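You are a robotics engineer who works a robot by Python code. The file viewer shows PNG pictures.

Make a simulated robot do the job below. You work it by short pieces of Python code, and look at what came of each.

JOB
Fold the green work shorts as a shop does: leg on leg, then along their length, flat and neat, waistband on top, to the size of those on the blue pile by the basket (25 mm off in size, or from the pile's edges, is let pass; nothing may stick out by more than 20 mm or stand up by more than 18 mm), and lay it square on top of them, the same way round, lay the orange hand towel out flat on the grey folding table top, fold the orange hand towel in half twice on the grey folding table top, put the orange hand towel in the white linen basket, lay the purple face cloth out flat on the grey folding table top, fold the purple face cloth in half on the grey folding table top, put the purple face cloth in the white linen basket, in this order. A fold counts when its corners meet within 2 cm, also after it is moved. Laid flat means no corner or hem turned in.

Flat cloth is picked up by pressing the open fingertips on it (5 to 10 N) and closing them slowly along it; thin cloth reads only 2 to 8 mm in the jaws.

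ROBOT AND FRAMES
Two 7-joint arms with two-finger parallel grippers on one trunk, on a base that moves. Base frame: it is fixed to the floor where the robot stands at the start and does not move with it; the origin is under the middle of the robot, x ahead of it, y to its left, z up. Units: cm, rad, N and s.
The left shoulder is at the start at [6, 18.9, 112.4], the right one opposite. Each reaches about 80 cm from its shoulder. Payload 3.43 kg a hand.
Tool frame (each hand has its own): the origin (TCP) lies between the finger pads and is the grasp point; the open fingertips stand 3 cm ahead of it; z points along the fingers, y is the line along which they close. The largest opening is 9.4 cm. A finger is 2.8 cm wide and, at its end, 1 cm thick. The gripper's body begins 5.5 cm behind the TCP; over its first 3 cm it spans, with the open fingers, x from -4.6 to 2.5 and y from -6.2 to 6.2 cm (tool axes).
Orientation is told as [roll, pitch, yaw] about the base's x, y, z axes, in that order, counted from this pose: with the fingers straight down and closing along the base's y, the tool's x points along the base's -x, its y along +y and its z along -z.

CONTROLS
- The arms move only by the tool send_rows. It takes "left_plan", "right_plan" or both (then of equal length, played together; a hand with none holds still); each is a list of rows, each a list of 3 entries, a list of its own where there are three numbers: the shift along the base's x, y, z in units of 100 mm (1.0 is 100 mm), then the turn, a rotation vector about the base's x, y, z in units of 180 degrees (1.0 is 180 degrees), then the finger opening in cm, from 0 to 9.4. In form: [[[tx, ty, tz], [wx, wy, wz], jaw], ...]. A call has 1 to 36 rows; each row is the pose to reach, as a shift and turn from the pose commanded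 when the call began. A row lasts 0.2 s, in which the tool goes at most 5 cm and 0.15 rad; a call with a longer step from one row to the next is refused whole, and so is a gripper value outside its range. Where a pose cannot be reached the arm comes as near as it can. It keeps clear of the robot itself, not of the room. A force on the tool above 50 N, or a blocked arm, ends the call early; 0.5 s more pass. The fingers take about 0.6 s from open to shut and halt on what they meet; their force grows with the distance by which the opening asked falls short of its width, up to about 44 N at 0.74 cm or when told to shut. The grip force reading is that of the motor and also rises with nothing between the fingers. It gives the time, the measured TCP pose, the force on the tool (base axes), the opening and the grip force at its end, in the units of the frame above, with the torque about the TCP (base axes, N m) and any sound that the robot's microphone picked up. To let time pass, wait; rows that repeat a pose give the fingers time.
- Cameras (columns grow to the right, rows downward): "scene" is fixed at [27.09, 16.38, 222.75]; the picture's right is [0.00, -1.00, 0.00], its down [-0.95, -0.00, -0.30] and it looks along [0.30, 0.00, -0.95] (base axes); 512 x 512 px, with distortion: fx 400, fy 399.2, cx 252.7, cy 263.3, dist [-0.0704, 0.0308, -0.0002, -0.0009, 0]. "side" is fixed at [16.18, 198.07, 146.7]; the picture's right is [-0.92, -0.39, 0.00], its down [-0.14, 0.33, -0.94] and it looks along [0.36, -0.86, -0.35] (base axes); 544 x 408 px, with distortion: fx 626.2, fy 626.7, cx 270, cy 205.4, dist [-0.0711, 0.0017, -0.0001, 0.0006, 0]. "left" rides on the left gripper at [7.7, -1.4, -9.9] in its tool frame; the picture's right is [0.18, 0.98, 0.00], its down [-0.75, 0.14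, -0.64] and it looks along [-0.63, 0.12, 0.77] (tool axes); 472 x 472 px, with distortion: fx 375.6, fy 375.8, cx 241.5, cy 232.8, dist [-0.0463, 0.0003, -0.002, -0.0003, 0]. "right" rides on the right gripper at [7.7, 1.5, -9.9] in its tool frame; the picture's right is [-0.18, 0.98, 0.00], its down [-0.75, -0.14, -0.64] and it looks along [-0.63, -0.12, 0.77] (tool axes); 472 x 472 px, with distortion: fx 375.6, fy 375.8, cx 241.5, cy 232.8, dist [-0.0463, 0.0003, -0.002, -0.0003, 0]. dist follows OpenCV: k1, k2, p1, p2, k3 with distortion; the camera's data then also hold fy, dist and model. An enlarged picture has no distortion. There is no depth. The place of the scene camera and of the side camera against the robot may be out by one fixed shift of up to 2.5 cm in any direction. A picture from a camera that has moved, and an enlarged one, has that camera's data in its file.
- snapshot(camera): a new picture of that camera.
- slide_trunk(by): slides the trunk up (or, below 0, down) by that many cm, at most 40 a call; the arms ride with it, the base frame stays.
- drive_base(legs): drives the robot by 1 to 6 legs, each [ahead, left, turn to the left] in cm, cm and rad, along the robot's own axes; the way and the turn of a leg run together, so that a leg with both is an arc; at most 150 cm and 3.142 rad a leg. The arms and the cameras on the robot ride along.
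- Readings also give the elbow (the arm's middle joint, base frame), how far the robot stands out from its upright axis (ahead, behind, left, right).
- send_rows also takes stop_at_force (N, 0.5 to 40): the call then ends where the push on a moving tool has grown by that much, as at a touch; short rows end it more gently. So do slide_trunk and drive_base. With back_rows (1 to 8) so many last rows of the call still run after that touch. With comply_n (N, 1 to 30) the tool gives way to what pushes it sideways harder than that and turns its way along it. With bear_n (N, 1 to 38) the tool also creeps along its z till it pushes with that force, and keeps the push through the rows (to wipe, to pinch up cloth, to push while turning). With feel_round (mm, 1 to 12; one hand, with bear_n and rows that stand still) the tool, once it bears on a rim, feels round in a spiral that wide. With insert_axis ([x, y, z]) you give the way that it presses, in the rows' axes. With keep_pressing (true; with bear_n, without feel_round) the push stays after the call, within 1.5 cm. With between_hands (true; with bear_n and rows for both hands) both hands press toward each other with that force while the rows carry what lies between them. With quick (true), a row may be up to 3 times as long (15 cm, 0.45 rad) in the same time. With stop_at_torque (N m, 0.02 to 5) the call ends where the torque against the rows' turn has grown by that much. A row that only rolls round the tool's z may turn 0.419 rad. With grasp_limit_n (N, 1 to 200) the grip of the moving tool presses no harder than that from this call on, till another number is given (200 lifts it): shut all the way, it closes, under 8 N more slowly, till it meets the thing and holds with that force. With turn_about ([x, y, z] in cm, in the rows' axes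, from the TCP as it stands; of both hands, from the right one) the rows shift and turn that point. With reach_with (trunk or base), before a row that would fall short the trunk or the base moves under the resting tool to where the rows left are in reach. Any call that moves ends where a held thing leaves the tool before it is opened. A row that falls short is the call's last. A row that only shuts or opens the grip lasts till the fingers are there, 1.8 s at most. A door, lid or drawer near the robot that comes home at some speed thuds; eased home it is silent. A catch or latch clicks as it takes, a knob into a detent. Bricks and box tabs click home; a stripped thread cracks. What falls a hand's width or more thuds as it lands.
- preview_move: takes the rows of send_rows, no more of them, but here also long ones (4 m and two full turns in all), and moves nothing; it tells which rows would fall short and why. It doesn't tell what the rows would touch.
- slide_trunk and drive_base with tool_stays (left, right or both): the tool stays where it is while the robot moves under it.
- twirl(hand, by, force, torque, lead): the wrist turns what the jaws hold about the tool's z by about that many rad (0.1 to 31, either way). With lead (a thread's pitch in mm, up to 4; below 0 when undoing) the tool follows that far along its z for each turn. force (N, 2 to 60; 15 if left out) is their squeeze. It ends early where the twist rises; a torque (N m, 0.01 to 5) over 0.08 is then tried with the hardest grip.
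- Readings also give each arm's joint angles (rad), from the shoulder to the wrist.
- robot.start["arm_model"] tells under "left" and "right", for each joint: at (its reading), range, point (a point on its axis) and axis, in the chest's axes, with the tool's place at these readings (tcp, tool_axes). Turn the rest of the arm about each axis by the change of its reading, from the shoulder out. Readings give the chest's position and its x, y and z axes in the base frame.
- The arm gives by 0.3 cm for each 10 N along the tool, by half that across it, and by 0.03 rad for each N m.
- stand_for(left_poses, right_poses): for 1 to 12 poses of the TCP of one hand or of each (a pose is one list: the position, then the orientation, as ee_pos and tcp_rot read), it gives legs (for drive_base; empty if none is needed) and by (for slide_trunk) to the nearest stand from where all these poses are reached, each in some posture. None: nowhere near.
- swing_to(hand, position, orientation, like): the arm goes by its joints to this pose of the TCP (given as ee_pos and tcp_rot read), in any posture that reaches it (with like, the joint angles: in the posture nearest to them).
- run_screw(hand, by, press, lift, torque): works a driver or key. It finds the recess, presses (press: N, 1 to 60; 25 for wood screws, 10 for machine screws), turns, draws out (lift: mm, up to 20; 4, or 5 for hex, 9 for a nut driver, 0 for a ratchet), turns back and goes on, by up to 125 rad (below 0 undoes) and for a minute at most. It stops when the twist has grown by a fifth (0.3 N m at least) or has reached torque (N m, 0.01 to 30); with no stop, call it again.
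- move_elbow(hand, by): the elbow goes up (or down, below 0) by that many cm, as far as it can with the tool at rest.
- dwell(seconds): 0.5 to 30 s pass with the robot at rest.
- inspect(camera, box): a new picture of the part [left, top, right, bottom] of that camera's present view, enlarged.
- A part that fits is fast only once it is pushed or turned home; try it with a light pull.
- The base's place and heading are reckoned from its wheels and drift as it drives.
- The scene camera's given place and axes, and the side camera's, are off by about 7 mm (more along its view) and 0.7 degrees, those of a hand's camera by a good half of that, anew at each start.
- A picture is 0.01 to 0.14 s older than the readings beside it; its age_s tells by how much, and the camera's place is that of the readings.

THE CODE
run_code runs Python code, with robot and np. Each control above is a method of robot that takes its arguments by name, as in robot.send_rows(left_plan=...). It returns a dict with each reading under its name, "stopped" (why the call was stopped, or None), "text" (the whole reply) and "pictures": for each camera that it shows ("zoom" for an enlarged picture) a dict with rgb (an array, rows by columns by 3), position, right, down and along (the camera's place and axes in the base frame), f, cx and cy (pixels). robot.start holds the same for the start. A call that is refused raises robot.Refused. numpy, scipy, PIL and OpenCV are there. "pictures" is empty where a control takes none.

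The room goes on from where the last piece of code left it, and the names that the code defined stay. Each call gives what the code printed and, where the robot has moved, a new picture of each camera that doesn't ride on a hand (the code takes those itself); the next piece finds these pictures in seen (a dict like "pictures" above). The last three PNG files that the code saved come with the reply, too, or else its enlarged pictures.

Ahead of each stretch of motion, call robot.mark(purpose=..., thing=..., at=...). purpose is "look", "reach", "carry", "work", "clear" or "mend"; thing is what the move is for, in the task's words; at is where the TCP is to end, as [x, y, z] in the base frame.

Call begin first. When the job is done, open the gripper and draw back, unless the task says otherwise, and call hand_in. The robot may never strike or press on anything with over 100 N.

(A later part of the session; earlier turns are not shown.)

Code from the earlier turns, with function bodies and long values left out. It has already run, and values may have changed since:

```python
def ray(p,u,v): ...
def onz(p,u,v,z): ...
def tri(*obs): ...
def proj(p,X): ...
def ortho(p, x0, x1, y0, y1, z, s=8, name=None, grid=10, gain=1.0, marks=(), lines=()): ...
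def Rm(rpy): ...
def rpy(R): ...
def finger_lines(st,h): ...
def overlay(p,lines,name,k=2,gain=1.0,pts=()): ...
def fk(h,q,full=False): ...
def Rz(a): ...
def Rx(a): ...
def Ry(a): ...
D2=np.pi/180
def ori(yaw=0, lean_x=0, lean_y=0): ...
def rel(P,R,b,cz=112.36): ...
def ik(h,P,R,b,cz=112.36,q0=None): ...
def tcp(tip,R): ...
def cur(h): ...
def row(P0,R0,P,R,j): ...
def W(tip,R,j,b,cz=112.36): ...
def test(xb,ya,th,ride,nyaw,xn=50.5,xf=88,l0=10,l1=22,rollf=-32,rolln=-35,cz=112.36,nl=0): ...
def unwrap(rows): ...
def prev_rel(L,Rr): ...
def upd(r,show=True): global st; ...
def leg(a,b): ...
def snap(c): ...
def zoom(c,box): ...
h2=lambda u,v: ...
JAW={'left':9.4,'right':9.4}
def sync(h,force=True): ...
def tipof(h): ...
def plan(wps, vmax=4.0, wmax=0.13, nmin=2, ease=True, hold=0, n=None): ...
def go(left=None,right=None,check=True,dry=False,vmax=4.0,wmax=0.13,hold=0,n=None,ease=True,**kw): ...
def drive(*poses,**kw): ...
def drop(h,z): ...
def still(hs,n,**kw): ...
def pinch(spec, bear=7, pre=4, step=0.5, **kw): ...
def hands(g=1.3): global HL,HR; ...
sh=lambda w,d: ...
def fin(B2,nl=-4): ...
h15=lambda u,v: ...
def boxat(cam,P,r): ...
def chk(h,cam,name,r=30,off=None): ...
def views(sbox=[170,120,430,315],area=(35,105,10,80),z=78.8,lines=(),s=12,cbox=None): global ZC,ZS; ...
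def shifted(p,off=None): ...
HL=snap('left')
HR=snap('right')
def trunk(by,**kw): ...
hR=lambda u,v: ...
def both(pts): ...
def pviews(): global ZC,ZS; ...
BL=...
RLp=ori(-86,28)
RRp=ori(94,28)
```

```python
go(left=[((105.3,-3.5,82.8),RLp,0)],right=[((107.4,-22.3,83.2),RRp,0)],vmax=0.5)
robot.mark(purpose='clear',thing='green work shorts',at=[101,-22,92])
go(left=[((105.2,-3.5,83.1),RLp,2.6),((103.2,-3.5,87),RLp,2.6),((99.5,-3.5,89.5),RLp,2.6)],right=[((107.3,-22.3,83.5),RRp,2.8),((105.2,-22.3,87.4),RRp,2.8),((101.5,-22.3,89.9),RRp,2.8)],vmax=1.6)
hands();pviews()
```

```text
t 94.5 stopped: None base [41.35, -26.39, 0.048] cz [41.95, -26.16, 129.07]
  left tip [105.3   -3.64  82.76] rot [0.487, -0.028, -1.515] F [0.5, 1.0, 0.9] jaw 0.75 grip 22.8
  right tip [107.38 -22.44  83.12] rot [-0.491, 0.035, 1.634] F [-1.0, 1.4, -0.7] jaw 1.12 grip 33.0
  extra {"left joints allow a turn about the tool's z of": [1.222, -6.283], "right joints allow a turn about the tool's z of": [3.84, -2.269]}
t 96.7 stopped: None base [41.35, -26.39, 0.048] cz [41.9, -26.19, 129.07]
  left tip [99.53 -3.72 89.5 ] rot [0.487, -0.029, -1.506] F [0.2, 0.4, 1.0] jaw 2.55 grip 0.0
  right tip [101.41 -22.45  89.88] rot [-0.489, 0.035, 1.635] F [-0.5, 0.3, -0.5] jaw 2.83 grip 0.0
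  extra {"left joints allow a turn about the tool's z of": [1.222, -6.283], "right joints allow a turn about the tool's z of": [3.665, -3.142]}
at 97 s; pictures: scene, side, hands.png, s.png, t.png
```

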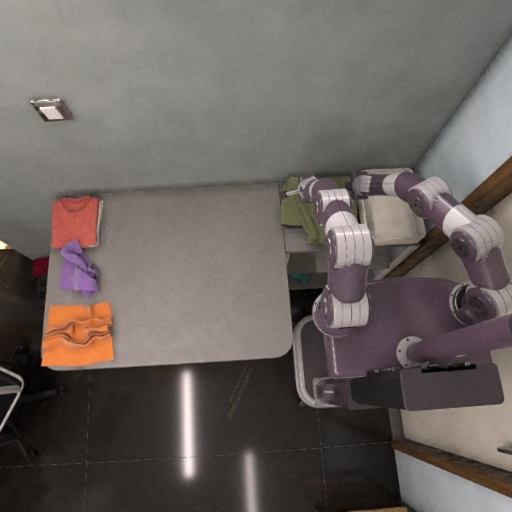

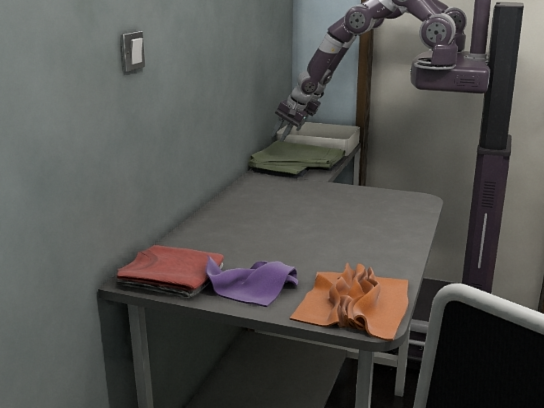

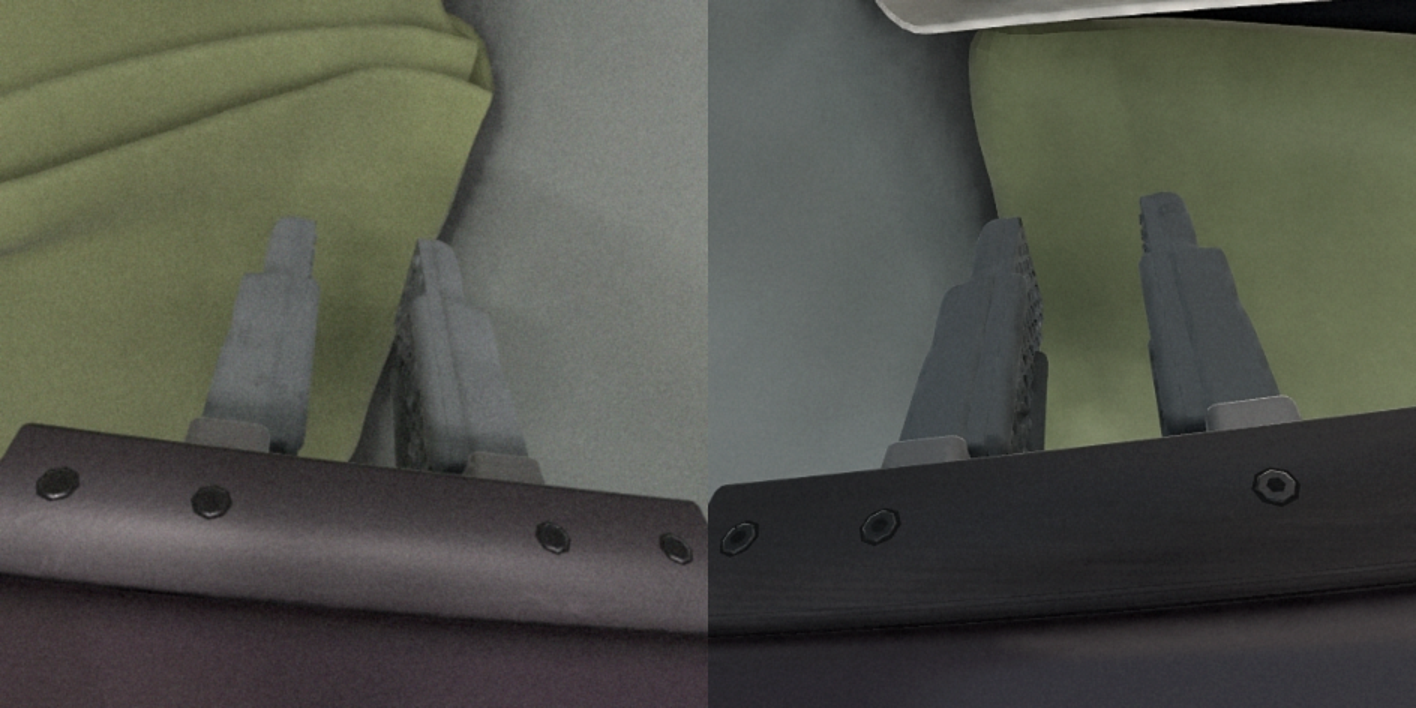

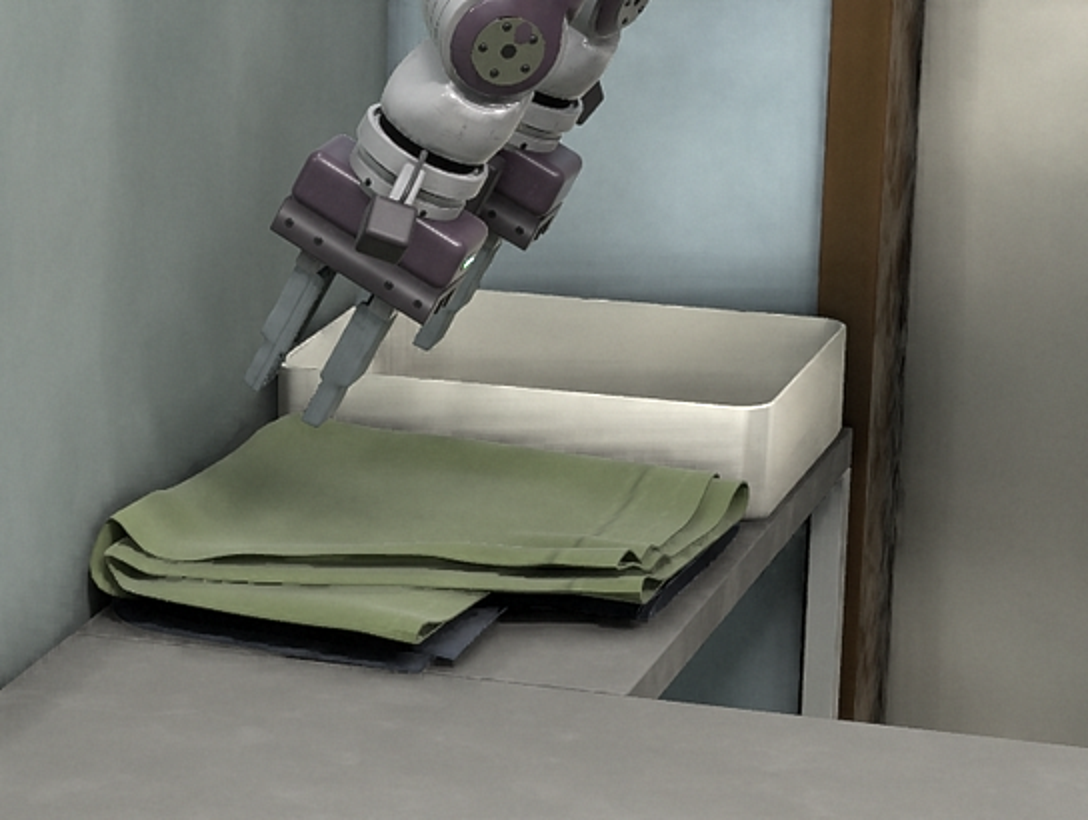

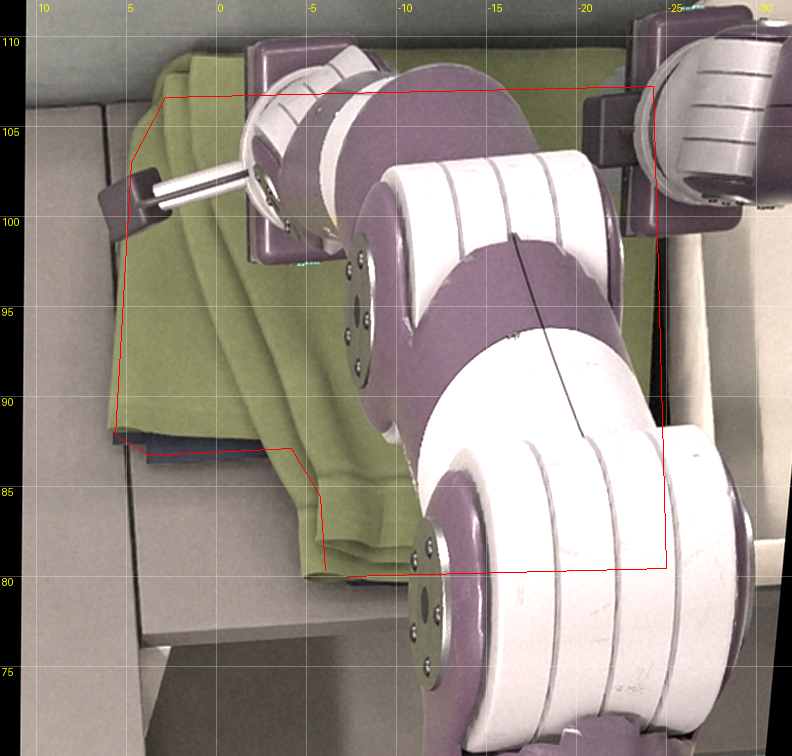

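```python
za=zoom('side',[243,130,315,184]);overlay(za,[],'a.png',gain=1.8)
zb=zoom('side',[290,130,362,184]);overlay(zb,[],'b.png',gain=1.8)
zc=zoom('scene',[272,168,357,253]);overlay(zc,[],'c.png',gain=1.5)
```

```text
at 97 s; pictures: a.png, b.png, c.png
```

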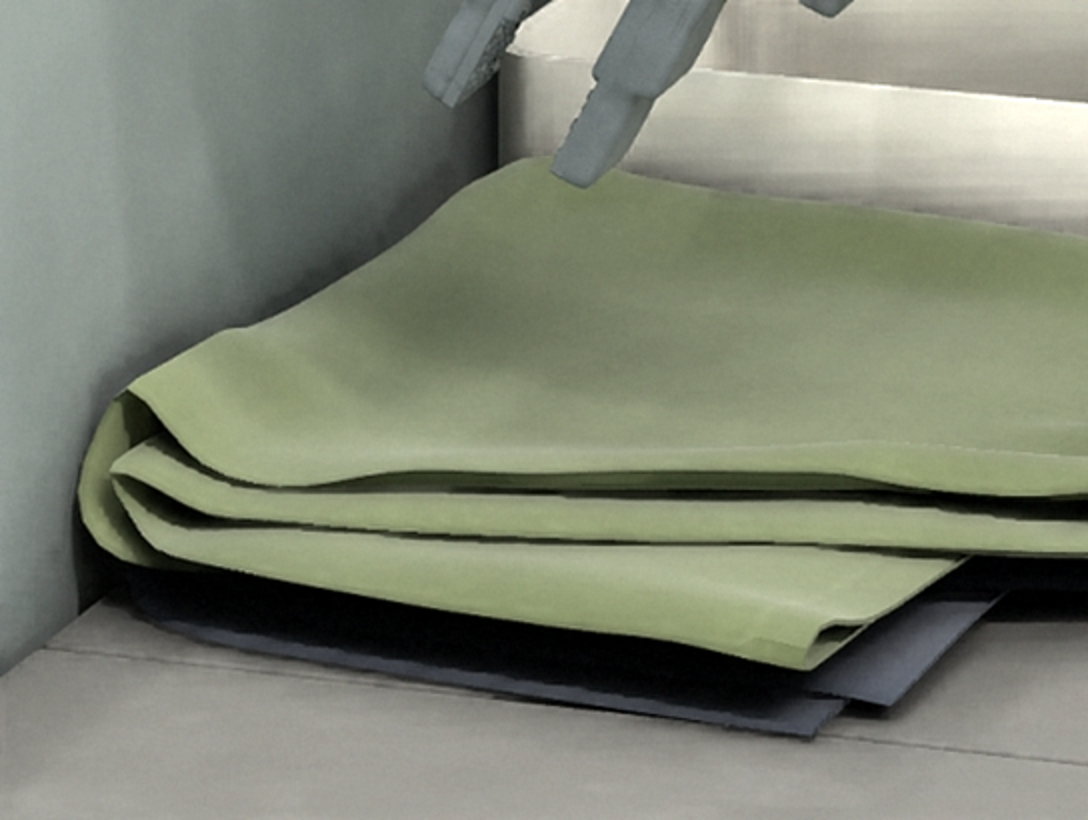

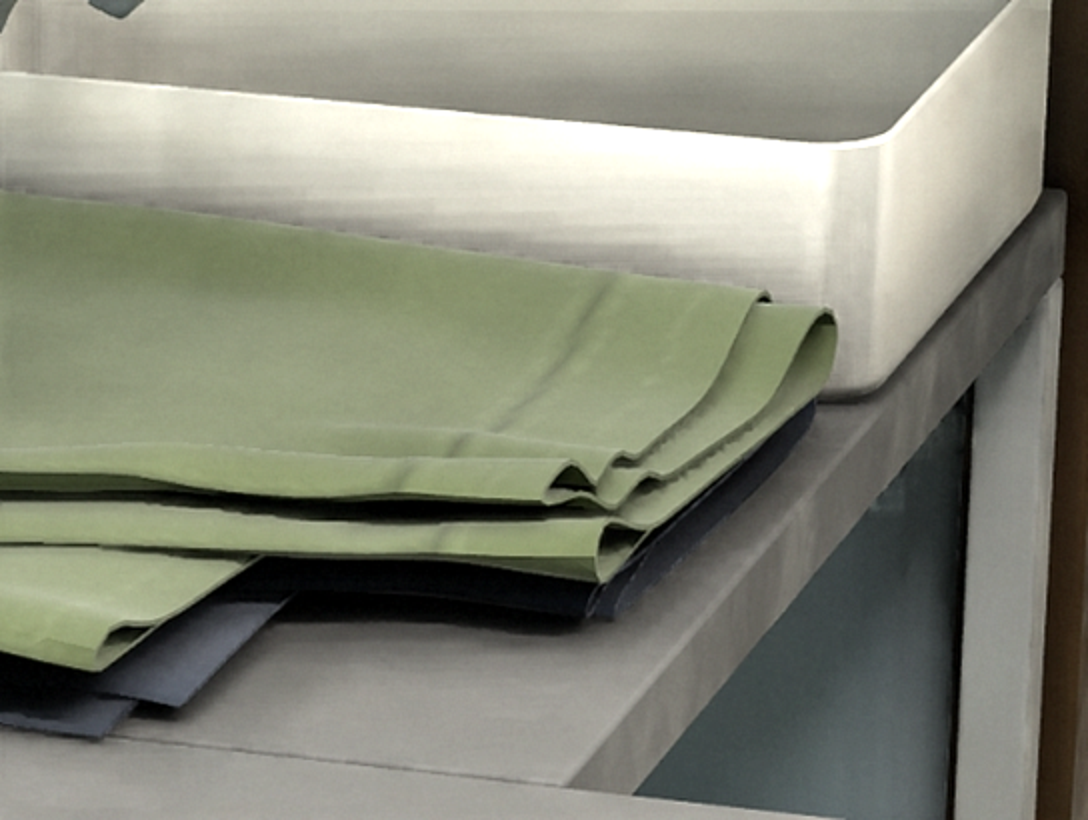

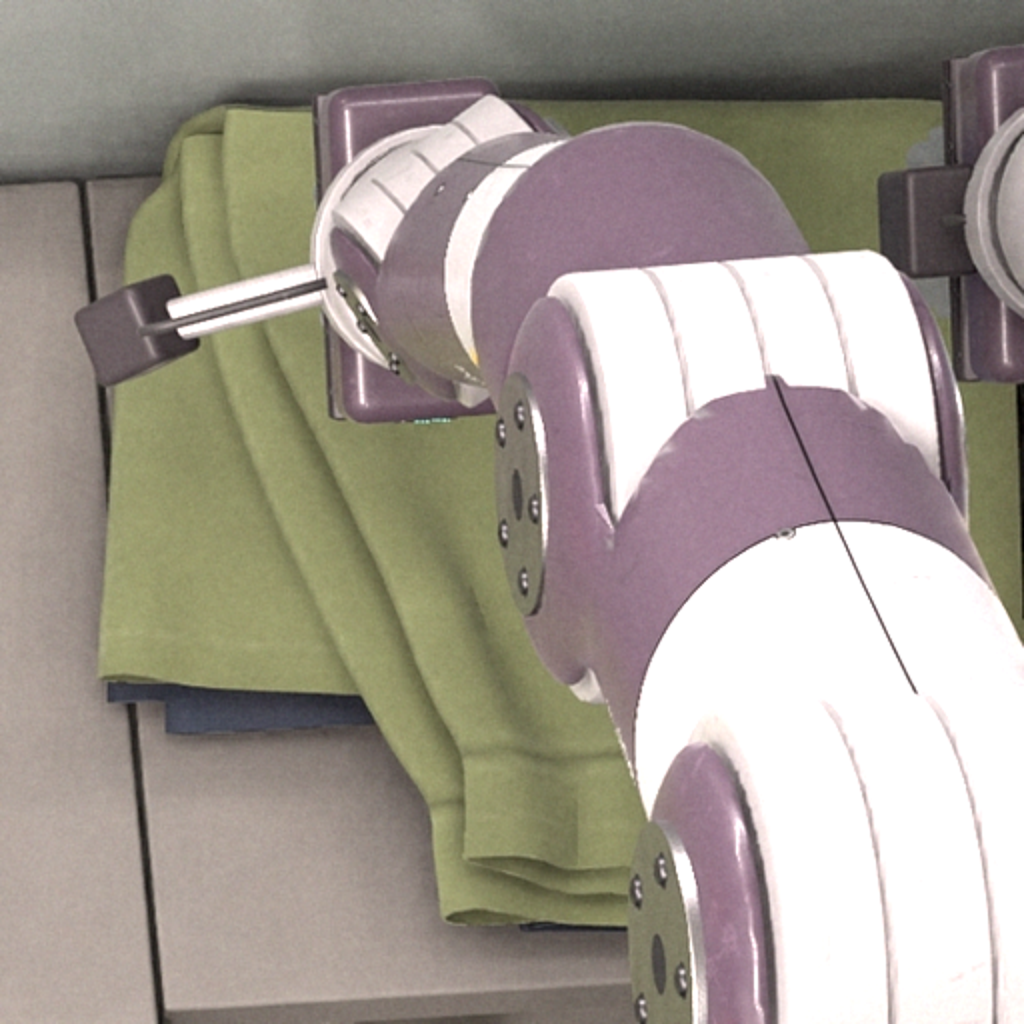

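```python
T=lambda a,z,b:tri((zc,*h2(*a)),(z,*h2(*b)))
print('fold top L',T((227,108),za,(128,390)))
print('inner fold L',T((183,138),za,(110,470)))
print('hem corner',T((99,678),za,(812,650)))
print('wb upper L',T((464,858),zb,(543,497)))
print('wb lower L',T((442,918),zb,(597,560)))
print('blue hem',T((107,700),za,(812,737)),T((165,732),za,(890,706)))
def ony(p,u,v,y):
    o,d=ray(p,u,v);return (o+d*(y-o[1])/d[1]).round(2)
print('fold R top',ony(za,*h2(530,157),-22.5),'mid right',ony(za,*h2(900,210),-22.5),'wb R',ony(zb,*h2(760,290),-22.5),ony(zb,*h2(825,309),-22.5),'blue wb R',ony(zb,*h2(815,405),-24.5))
print('fold mid',ony(za,*h2(380,255),-12))
print('upper edge',ony(za,*h2(250,484),0.5),ony(za,*h2(600,472),-1.2),ony(za,*h2(860,442),-3.5),ony(zb,*h2(570,460),-6.5))
```

```text
fold top L (array([106.79,   1.64,  83.93]), [0.16, 0.16])
inner fold L (array([106.63,   2.96,  82.32]), [0.12, 0.12])
hem corner (array([87.73,  6.  , 81.1 ]), [0.14, 0.14])
wb upper L (array([81.01, -5.32, 82.4 ]), [0.19, 0.19])
wb lower L (array([79.44, -4.72, 81.21]), [0.19, 0.19])
blue hem (array([87.87,  5.58, 78.89]), [0.17, 0.17]) (array([86.63,  3.75, 79.23]), [0.15, 0.15])
fold R top [106.19 -22.5   83.74] mid right [ 95.97 -22.5   83.4 ] wb R [ 80.79 -22.5   82.96] [ 79.09 -22.5   82.66] blue wb R [ 79.81 -24.5   79.54]
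fold mid [105.94 -12.    83.8 ]
upper edge [103.98   0.5   81.54] [95.68 -1.2  82.34] [89.99 -3.5  83.11] [80.56 -6.5  82.96]
at 97 s; pictures: none, as the robot has not moved
```

```python
a=ony(za,*h2(440,97),-2.2);b=ony(za,*h2(570,178),-2.2);print('left tip cam',(a+b)/2,'told',tipof('left'))
print('right near tip cam',ony(za,*h2(820,10),-21),'told',tipof('right')+np.array([-1.9*np.cos(28*D2),0,-1.9*np.sin(28*D2)]))
robot.mark(purpose='work',thing='green work shorts',at=[107.8,-21.5,84.5])
RLp=ori(-87,26);RRp=ori(93,28)
go(left=[((104,-2.6,88),RLp,0),((106.8,-2.0,85.0),RLp,0)],right=[((105.5,-21.7,88.4),RRp,0),((107.9,-21.3,85.4),RRp,0)],vmax=2.0)
r=go(left=[((106.8,-2.0,80.6),RLp,0)],right=[((107.9,-21.3,81.0),RRp,0)],vmax=0.5,ease=False,stop_at_force=8)
hands();pviews()
```

```text
left tip cam [98.55 -2.2  89.94] told [99.52596182 -3.71580746 89.49989247]
right near tip cam [ 97.68 -21.    88.8 ] told [ 99.73467204 -22.45206886  88.99121689]
t 98.5 stopped: None base [41.34, -26.4, 0.048] cz [41.94, -26.19, 129.42]
  left tip [106.68  -2.23  85.03] rot [0.456, -0.021, -1.527] F [-0.1, 0.6, 0.9] jaw 0.0 grip 34.9
  right tip [107.87 -21.51  85.32] rot [-0.487, 0.026, 1.62] F [-0.4, 0.6, -0.5] jaw 0.0 grip 34.1
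  extra {"left joints allow a turn about the tool's z of": [1.222, -4.887], "right joints allow a turn about the tool's z of": [3.84, -2.269]}
PREVIEW 9 rows: right hand would fall short: row 6, 7, 8, 9 (row 6: the arm would meet the robot's body; short by 0.5 cm and 0.0 rad; the last pose is in reach with the trunk moved by -15.0 cm; with reach_with the robot looks for a place from which the rows are in reach)
Traceback (most recent call last):
  File "code52", line 7, in <module>
    r=go(left=[((106.8,-2.0,80.6),RLp,0)],right=[((107.9,-21.3,81.0),RRp,0)],vmax=0.5,ease=False,stop_at_force=8)
  File "code17", line 49, in go
    raise RuntimeError('not in reach')
RuntimeError: not in reach
at 98 s; pictures: scene, side
```

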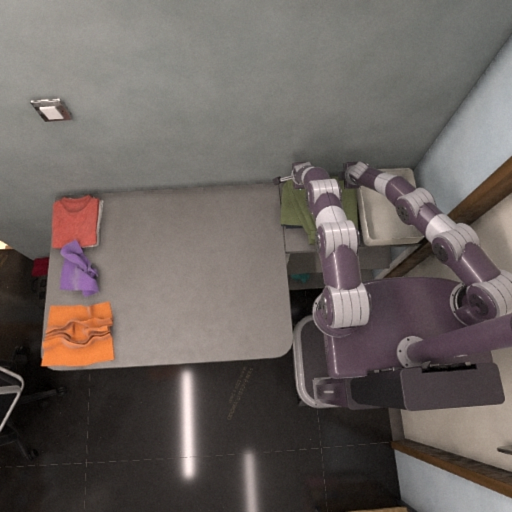

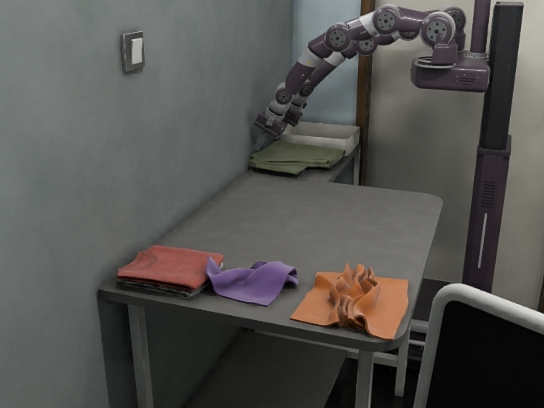

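```python
trunk(-15,tool_stays='both')
r=go(left=[((106.6,-2.1,80.6),RLp,0)],right=[((107.9,-21.4,81.0),RRp,0)],vmax=0.5,ease=False,stop_at_force=8)
hands();pviews()
```

```text
t 100.7 stopped: None base [41.35, -26.39, 0.048] cz [41.95, -26.2, 127.24]
  left tip [106.79  -2.18  85.12] rot [0.456, -0.021, -1.527] F [0.3, 0.7, 1.0] jaw 0.0 grip 33.7
  right tip [107.88 -21.5   85.46] rot [-0.489, 0.026, 1.618] F [-0.1, 0.6, -0.8] jaw 0.0 grip 34.5
  extra {'right hand out of reach, approached as far as the arm can': 'row 1'}
t 103.6 stopped: stopped in row 10 (right hand): the force on the tool changed by as much as was asked; the commanded pose now lies on the row's line, as far along as the tool got base [41.34, -26.39, 0.048] cz [41.87, -26.18, 127.25]
  left tip [106.59  -2.15  80.66] rot [0.457, -0.021, -1.527] F [0.3, 0.4, 1.5] jaw 0.0 grip 33.9
  right tip [108.07 -21.27  81.53] rot [-0.491, 0.024, 1.618] F [-1.2, 0.6, 2.8] jaw 0.0 grip 34.7
  extra {"left joints allow a turn about the tool's z of": [1.222, -4.887], "right joints allow a turn about the tool's z of": [3.142, -2.094], 'stopped in row 10 (right hand)': "the force on the tool changed by as much as was asked; the commanded pose now lies on the row's line, as far along as the tool got"}
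at 104 s; pictures: scene, side, hands.png, s.png, t.png
```

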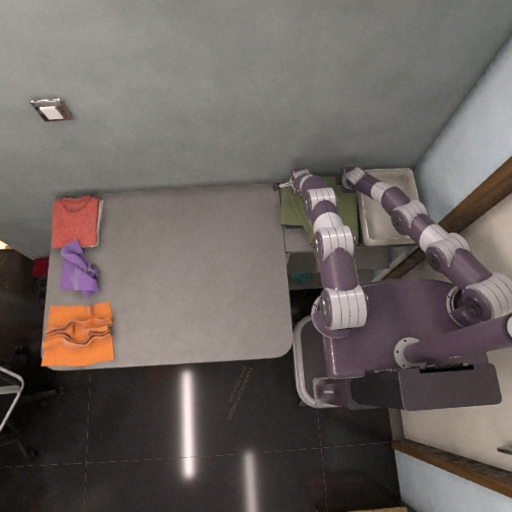

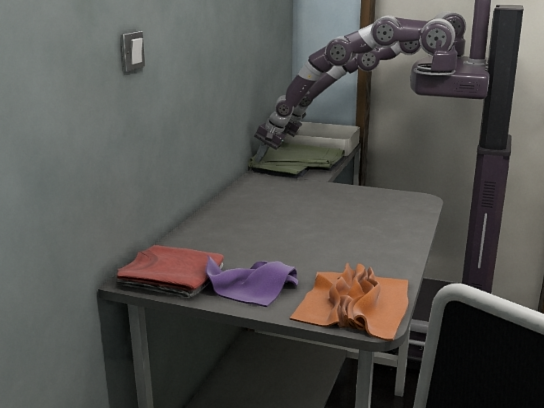

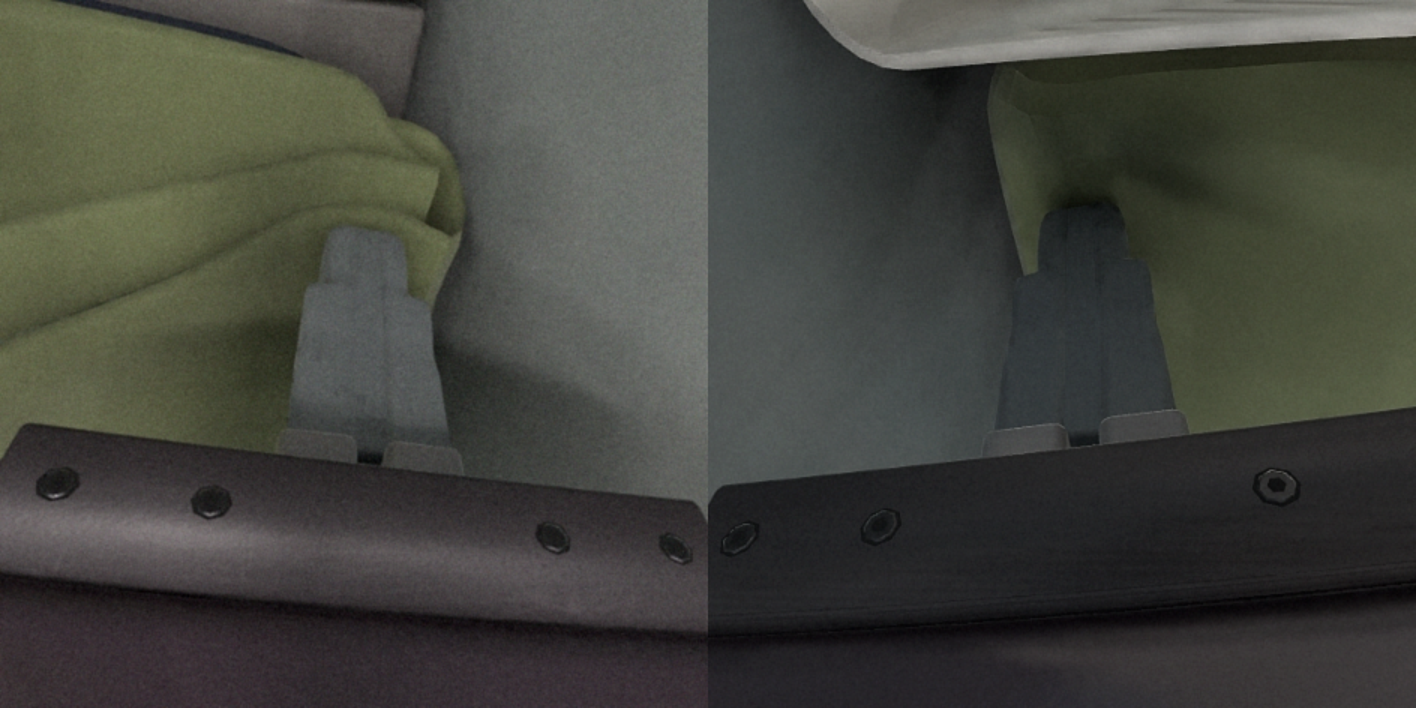

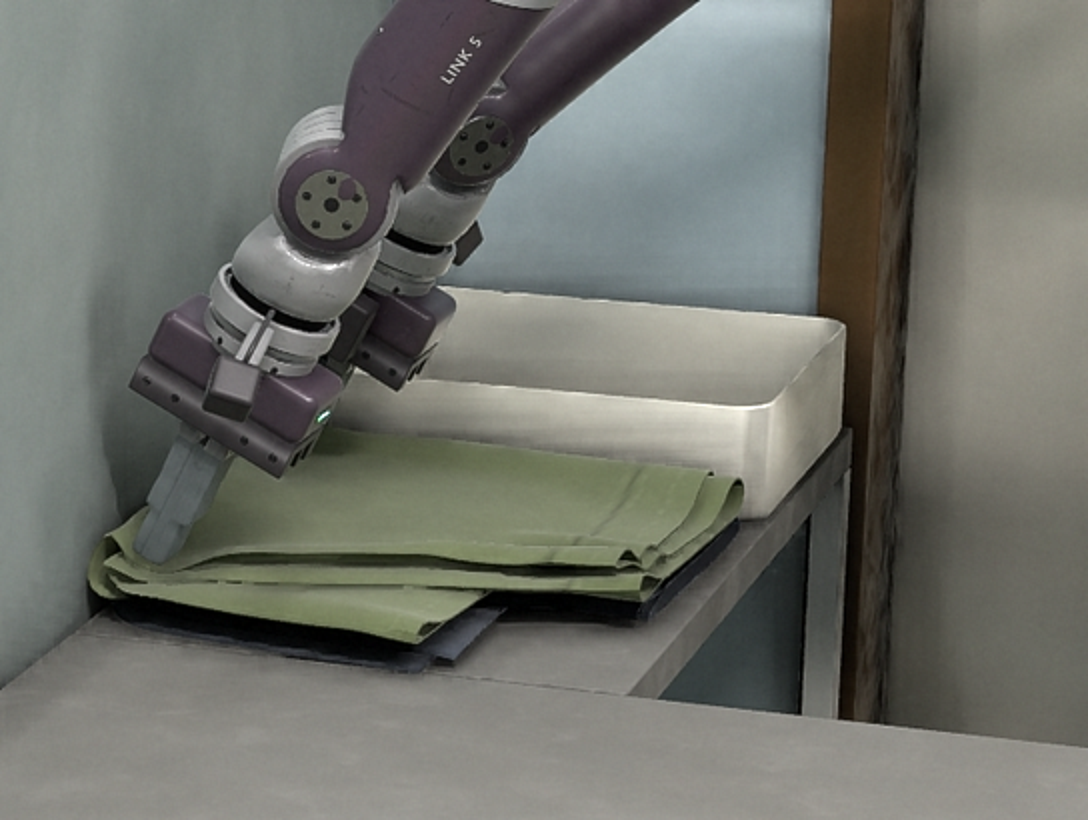

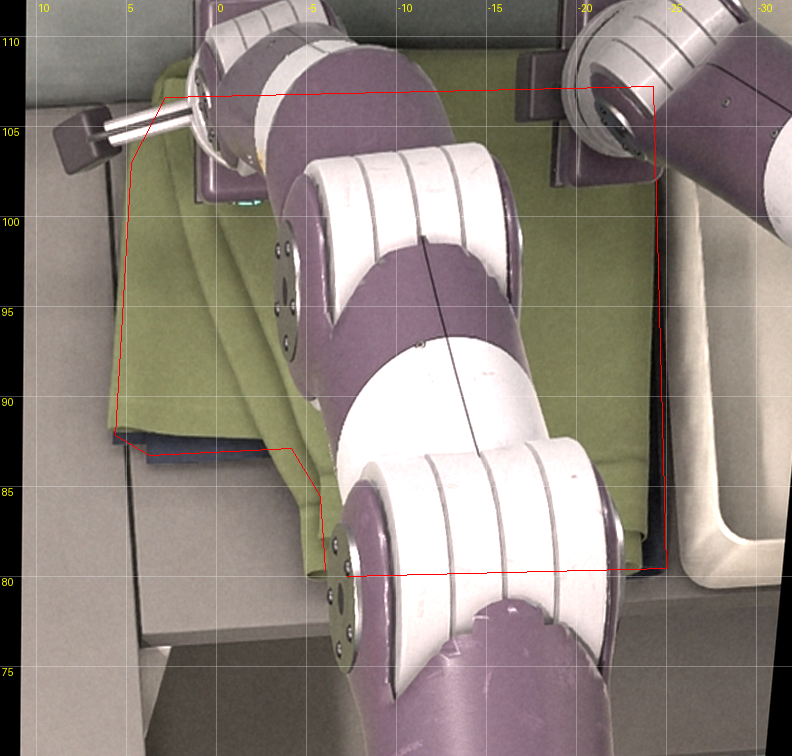

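```python
def bearmove(spec,bear,pre=3,n=6,post=1):
    pl={}
    for h,d in spec.items():
        d=np.array(d,float)
        rows=[[[0,0,0],[0,0,0],JAW[h]]]*pre+[[list(map(float,d*(i/n)/10)),[0,0,0],JAW[h]] for i in range(1,n+1)]
        pl[h+'_plan']=rows+[rows[-1]]*post
    r=robot.send_rows(**pl,bear_n=bear);upd(r)
    for h in spec: sync(h)
    return r
bearmove({'left':(-2.0,-0.3,0),'right':(-1.5,-0.3,0)},6)
hands();pviews()
```

```text
t 105.8 stopped: None base [41.35, -26.39, 0.048] cz [41.84, -26.2, 127.27]
  left tip [105.5   -2.36  80.45] rot [0.473, -0.019, -1.524] F [6.1, 1.6, 10.9] jaw 0.0 grip 33.9
  right tip [107.14 -21.5   81.33] rot [-0.503, 0.021, 1.62] F [3.3, 2.1, 8.7] jaw 0.0 grip 34.0
  extra {"left joints allow a turn about the tool's z of": [1.222, -5.236], "right joints allow a turn about the tool's z of": [3.84, -2.269]}
at 106 s; pictures: scene, side, hands.png, s.png, t.png
```

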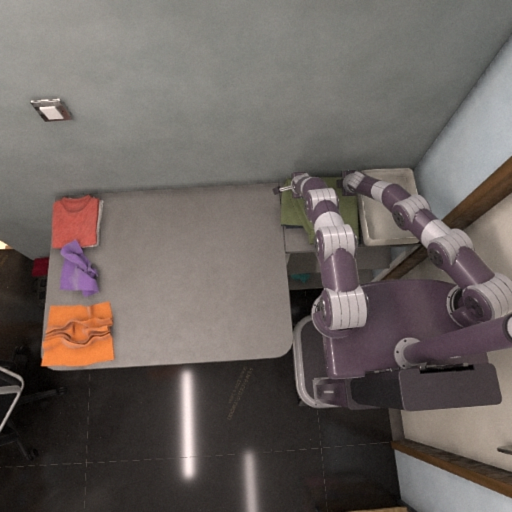

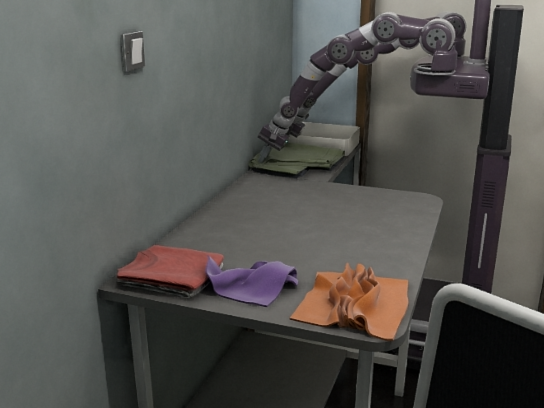

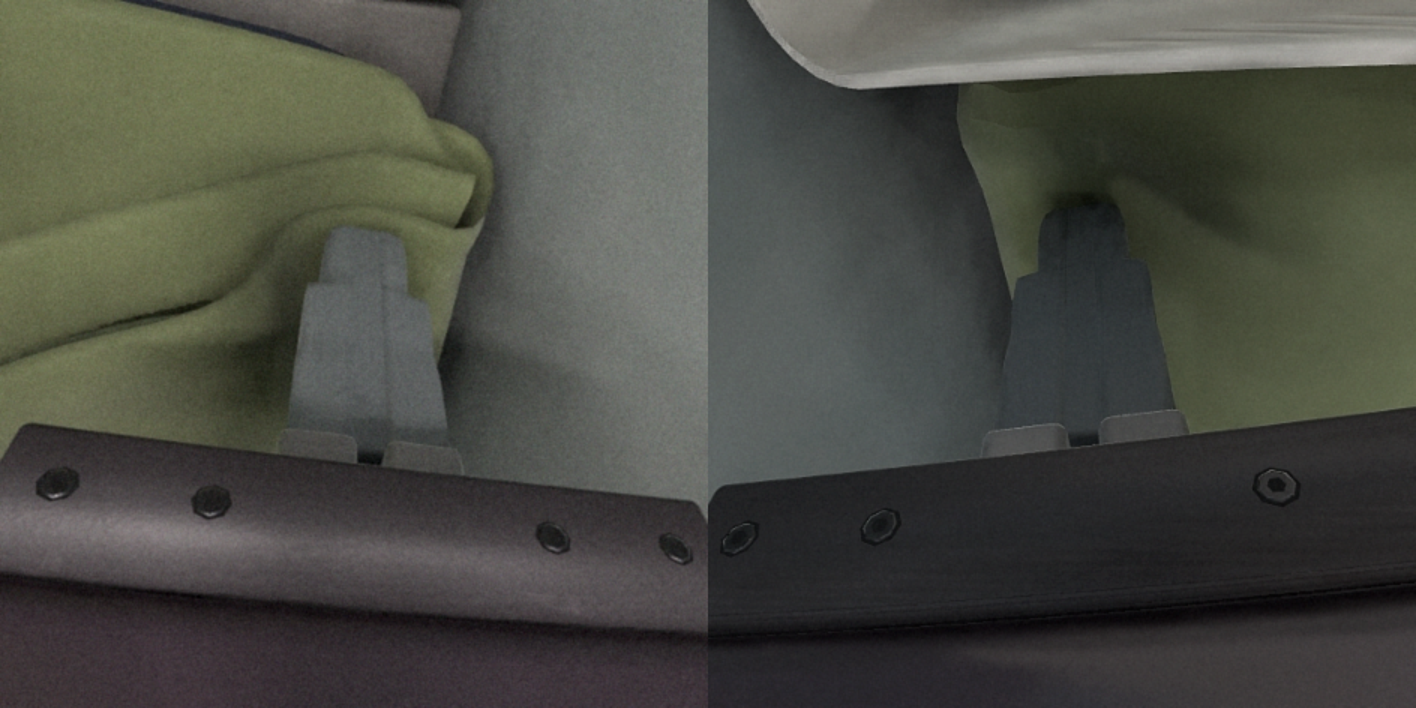

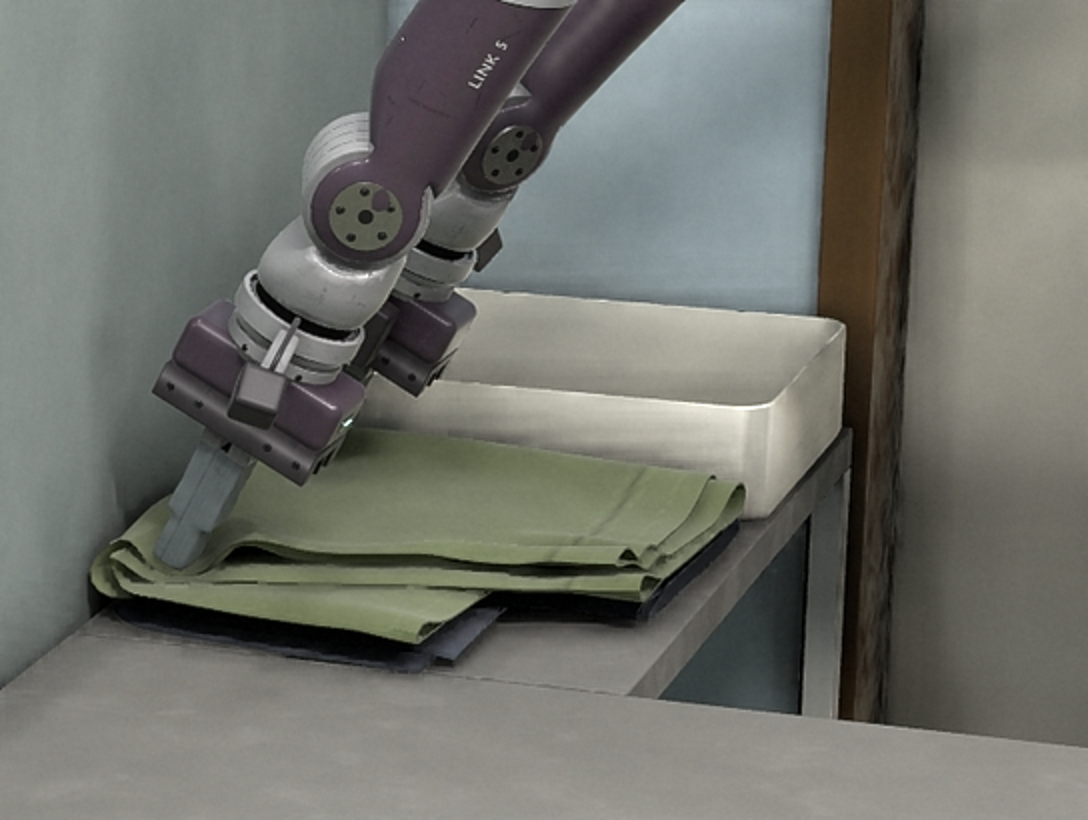

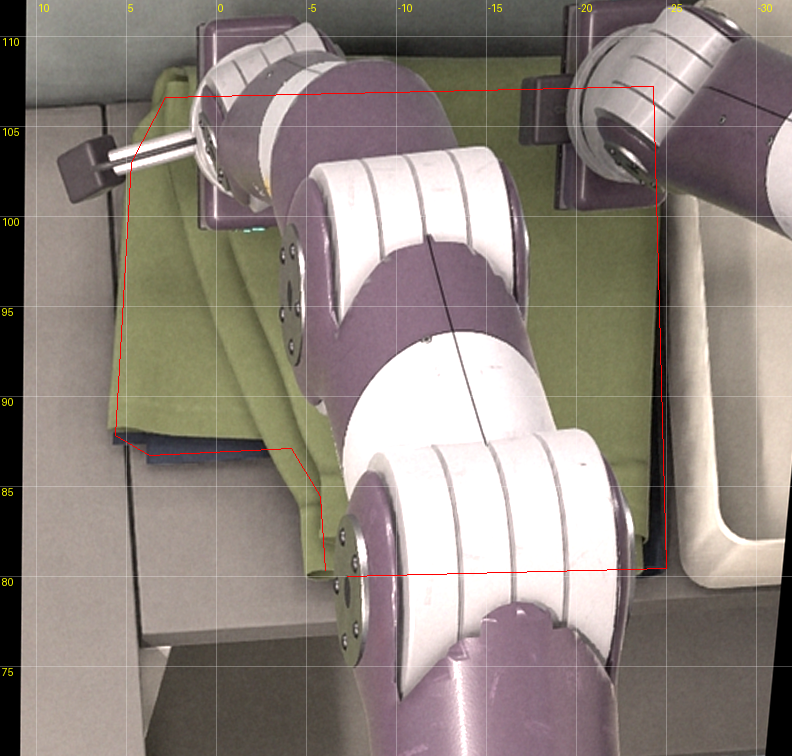

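```python
go(left=[((104.8,-2.5,84.5),RLp,0),((97,-5,88),ori(-87,18),0),((90,-7.5,88),ori(-87,10),0)],right=[((106.6,-21.5,85),RRp,0),((99,-22,89),ori(93,20),0),((92,-22.3,89),ori(93,12),0)],vmax=3)
hands()
za=zoom('side',[243,120,350,200]);overlay(za,[],'a.png',gain=1.8)
zc=zoom('scene',[272,168,357,253]);overlay(zc,[],'c.png',gain=1.5)
```

```text
t 107.9 stopped: None base [41.35, -26.39, 0.048] cz [41.85, -26.2, 127.25]
  left tip [89.43 -7.56 87.52] rot [0.155, -0.01, -1.517] F [0.4, 0.5, 0.7] jaw 0.0 grip 34.2
  right tip [ 91.56 -22.55  88.51] rot [-0.199, 0.014, 1.625] F [-0.1, -0.1, 0.0] jaw 0.0 grip 34.2
  extra {"left joints allow a turn about the tool's z of": [1.396, -4.538], "right joints allow a turn about the tool's z of": [3.84, -2.269]}
at 108 s; pictures: scene, side, hands.png, a.png, c.png
```

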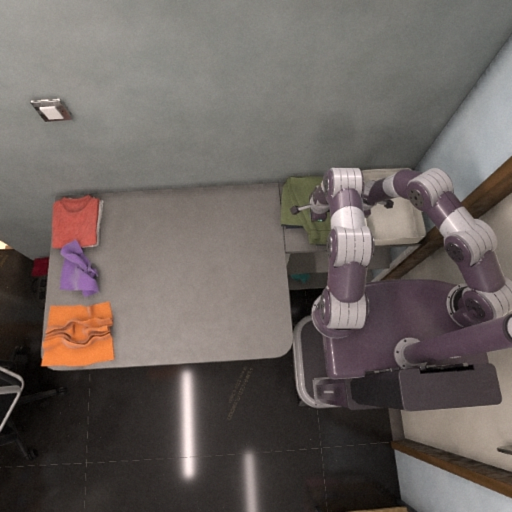

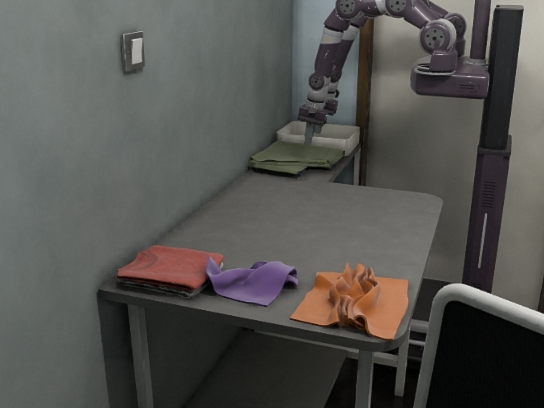

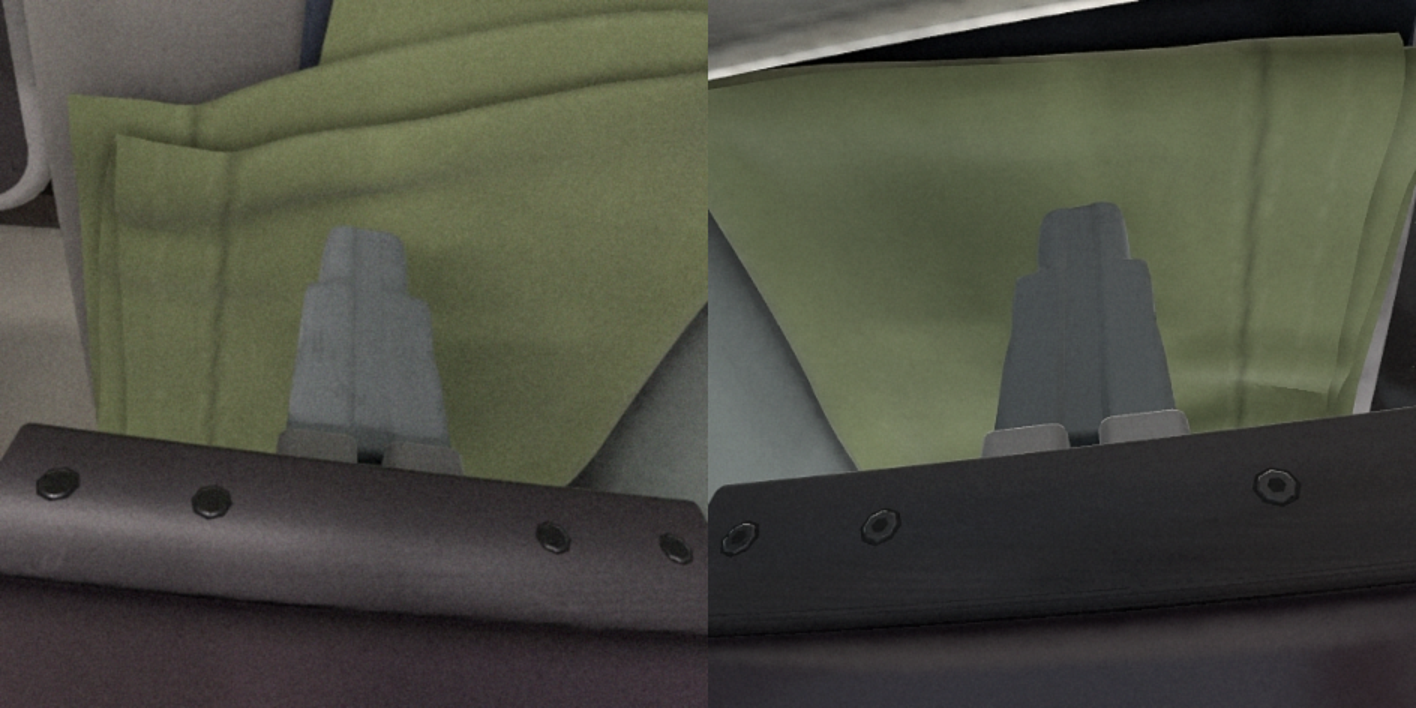

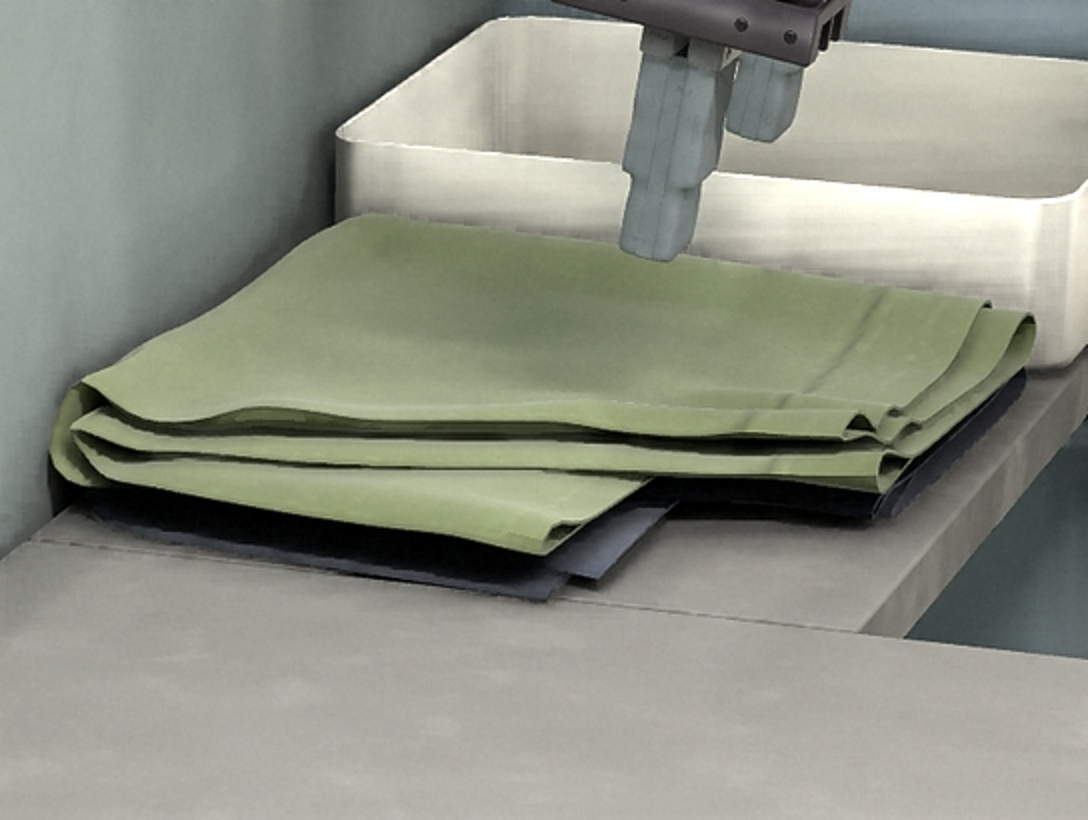

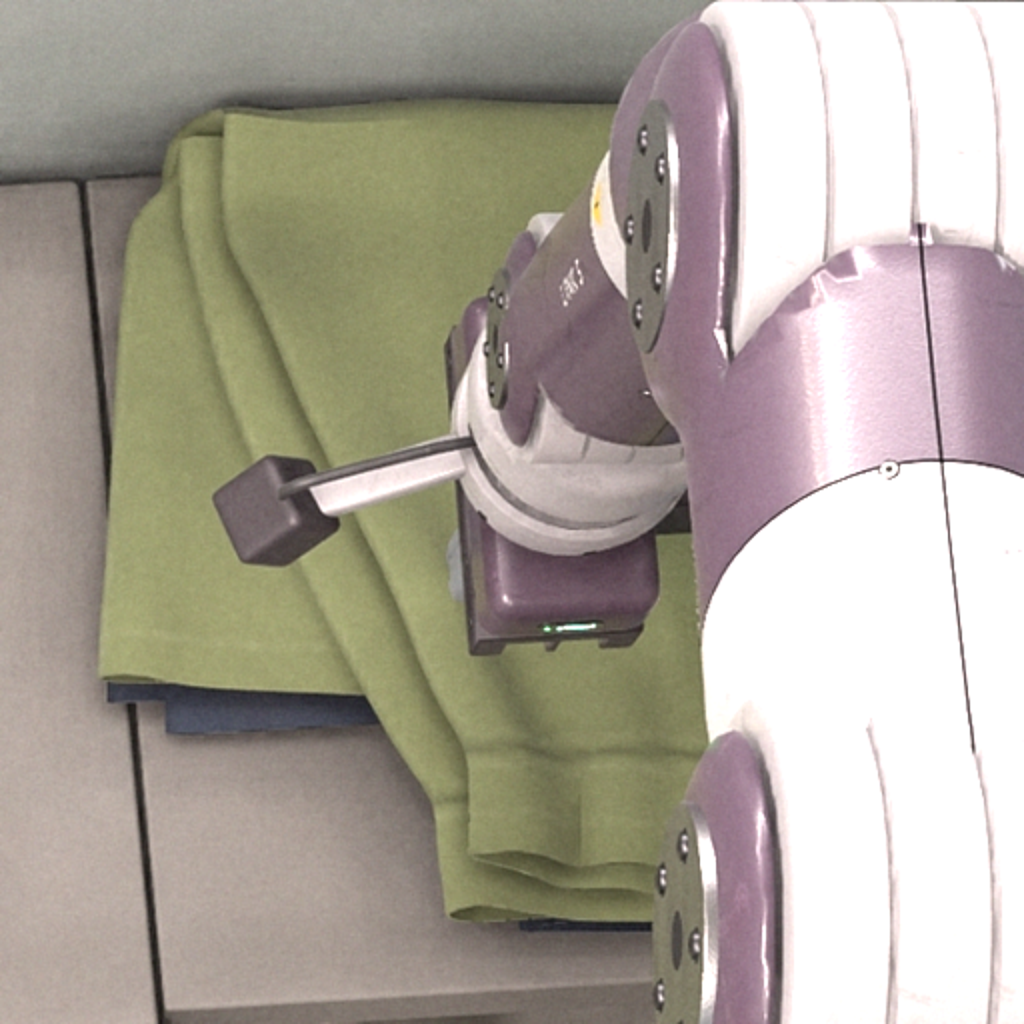

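```python
print('fold top L',T((224,113),za,(82,380)))
print('right edge told',[onz(HR,*hR(*q),82).round(2) for q in[(800,72),(1000,62),(1200,45),(1400,33)]])
print('wb inner corner',tri((HR,*hR(1414,50)),(shifted(za,[1.9,-1.5,0]),*h2(1033,318))),'outer',tri((HR,*hR(1398,34)),(shifted(za,[1.9,-1.5,0]),*h2(988,302))))
print('wb L told',onz(HL,*h15(116,135),82.2).round(2),onz(HL,*h15(68,95),81).round(2))
print('heights right edge',[ony(za,*h2(*q),-22.6) for q in[(370,213),(500,228),(620,248),(800,272),(985,300)]])
print('far',[ony(za,*h2(*q),y) for q,y in[((150,340),-3),((220,302),-9),((300,245),-17)]])
```

```text
fold top L (array([106.92,   1.69,  83.43]), [0.14, 0.14])
right edge told [array([102.34, -26.51,  82.  ]), array([ 94.8 , -26.13,  82.  ]), array([ 88.4, -26.1,  82. ]), array([ 82.79, -26.02,  82.  ])]
wb inner corner (array([ 81.87, -25.61,  81.82]), [0.41, 0.41]) outer (array([ 83.13, -26.01,  82.3 ]), [0.21, 0.21])
wb L told [82.51 -7.43 82.2 ] [80.91 -6.9  81.  ]
heights right edge [array([105.69, -22.6 ,  83.64]), array([100.32, -22.6 ,  83.61]), array([ 95.43, -22.6 ,  83.33]), array([ 88.24, -22.6 ,  83.16]), array([ 81.  , -22.6 ,  82.86])]
far [array([106.24,  -3.  ,  83.67]), array([106.1 ,  -9.  ,  83.55]), array([106.27, -17.  ,  83.7 ])]
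at 108 s; pictures: none, as the robot has not moved
```

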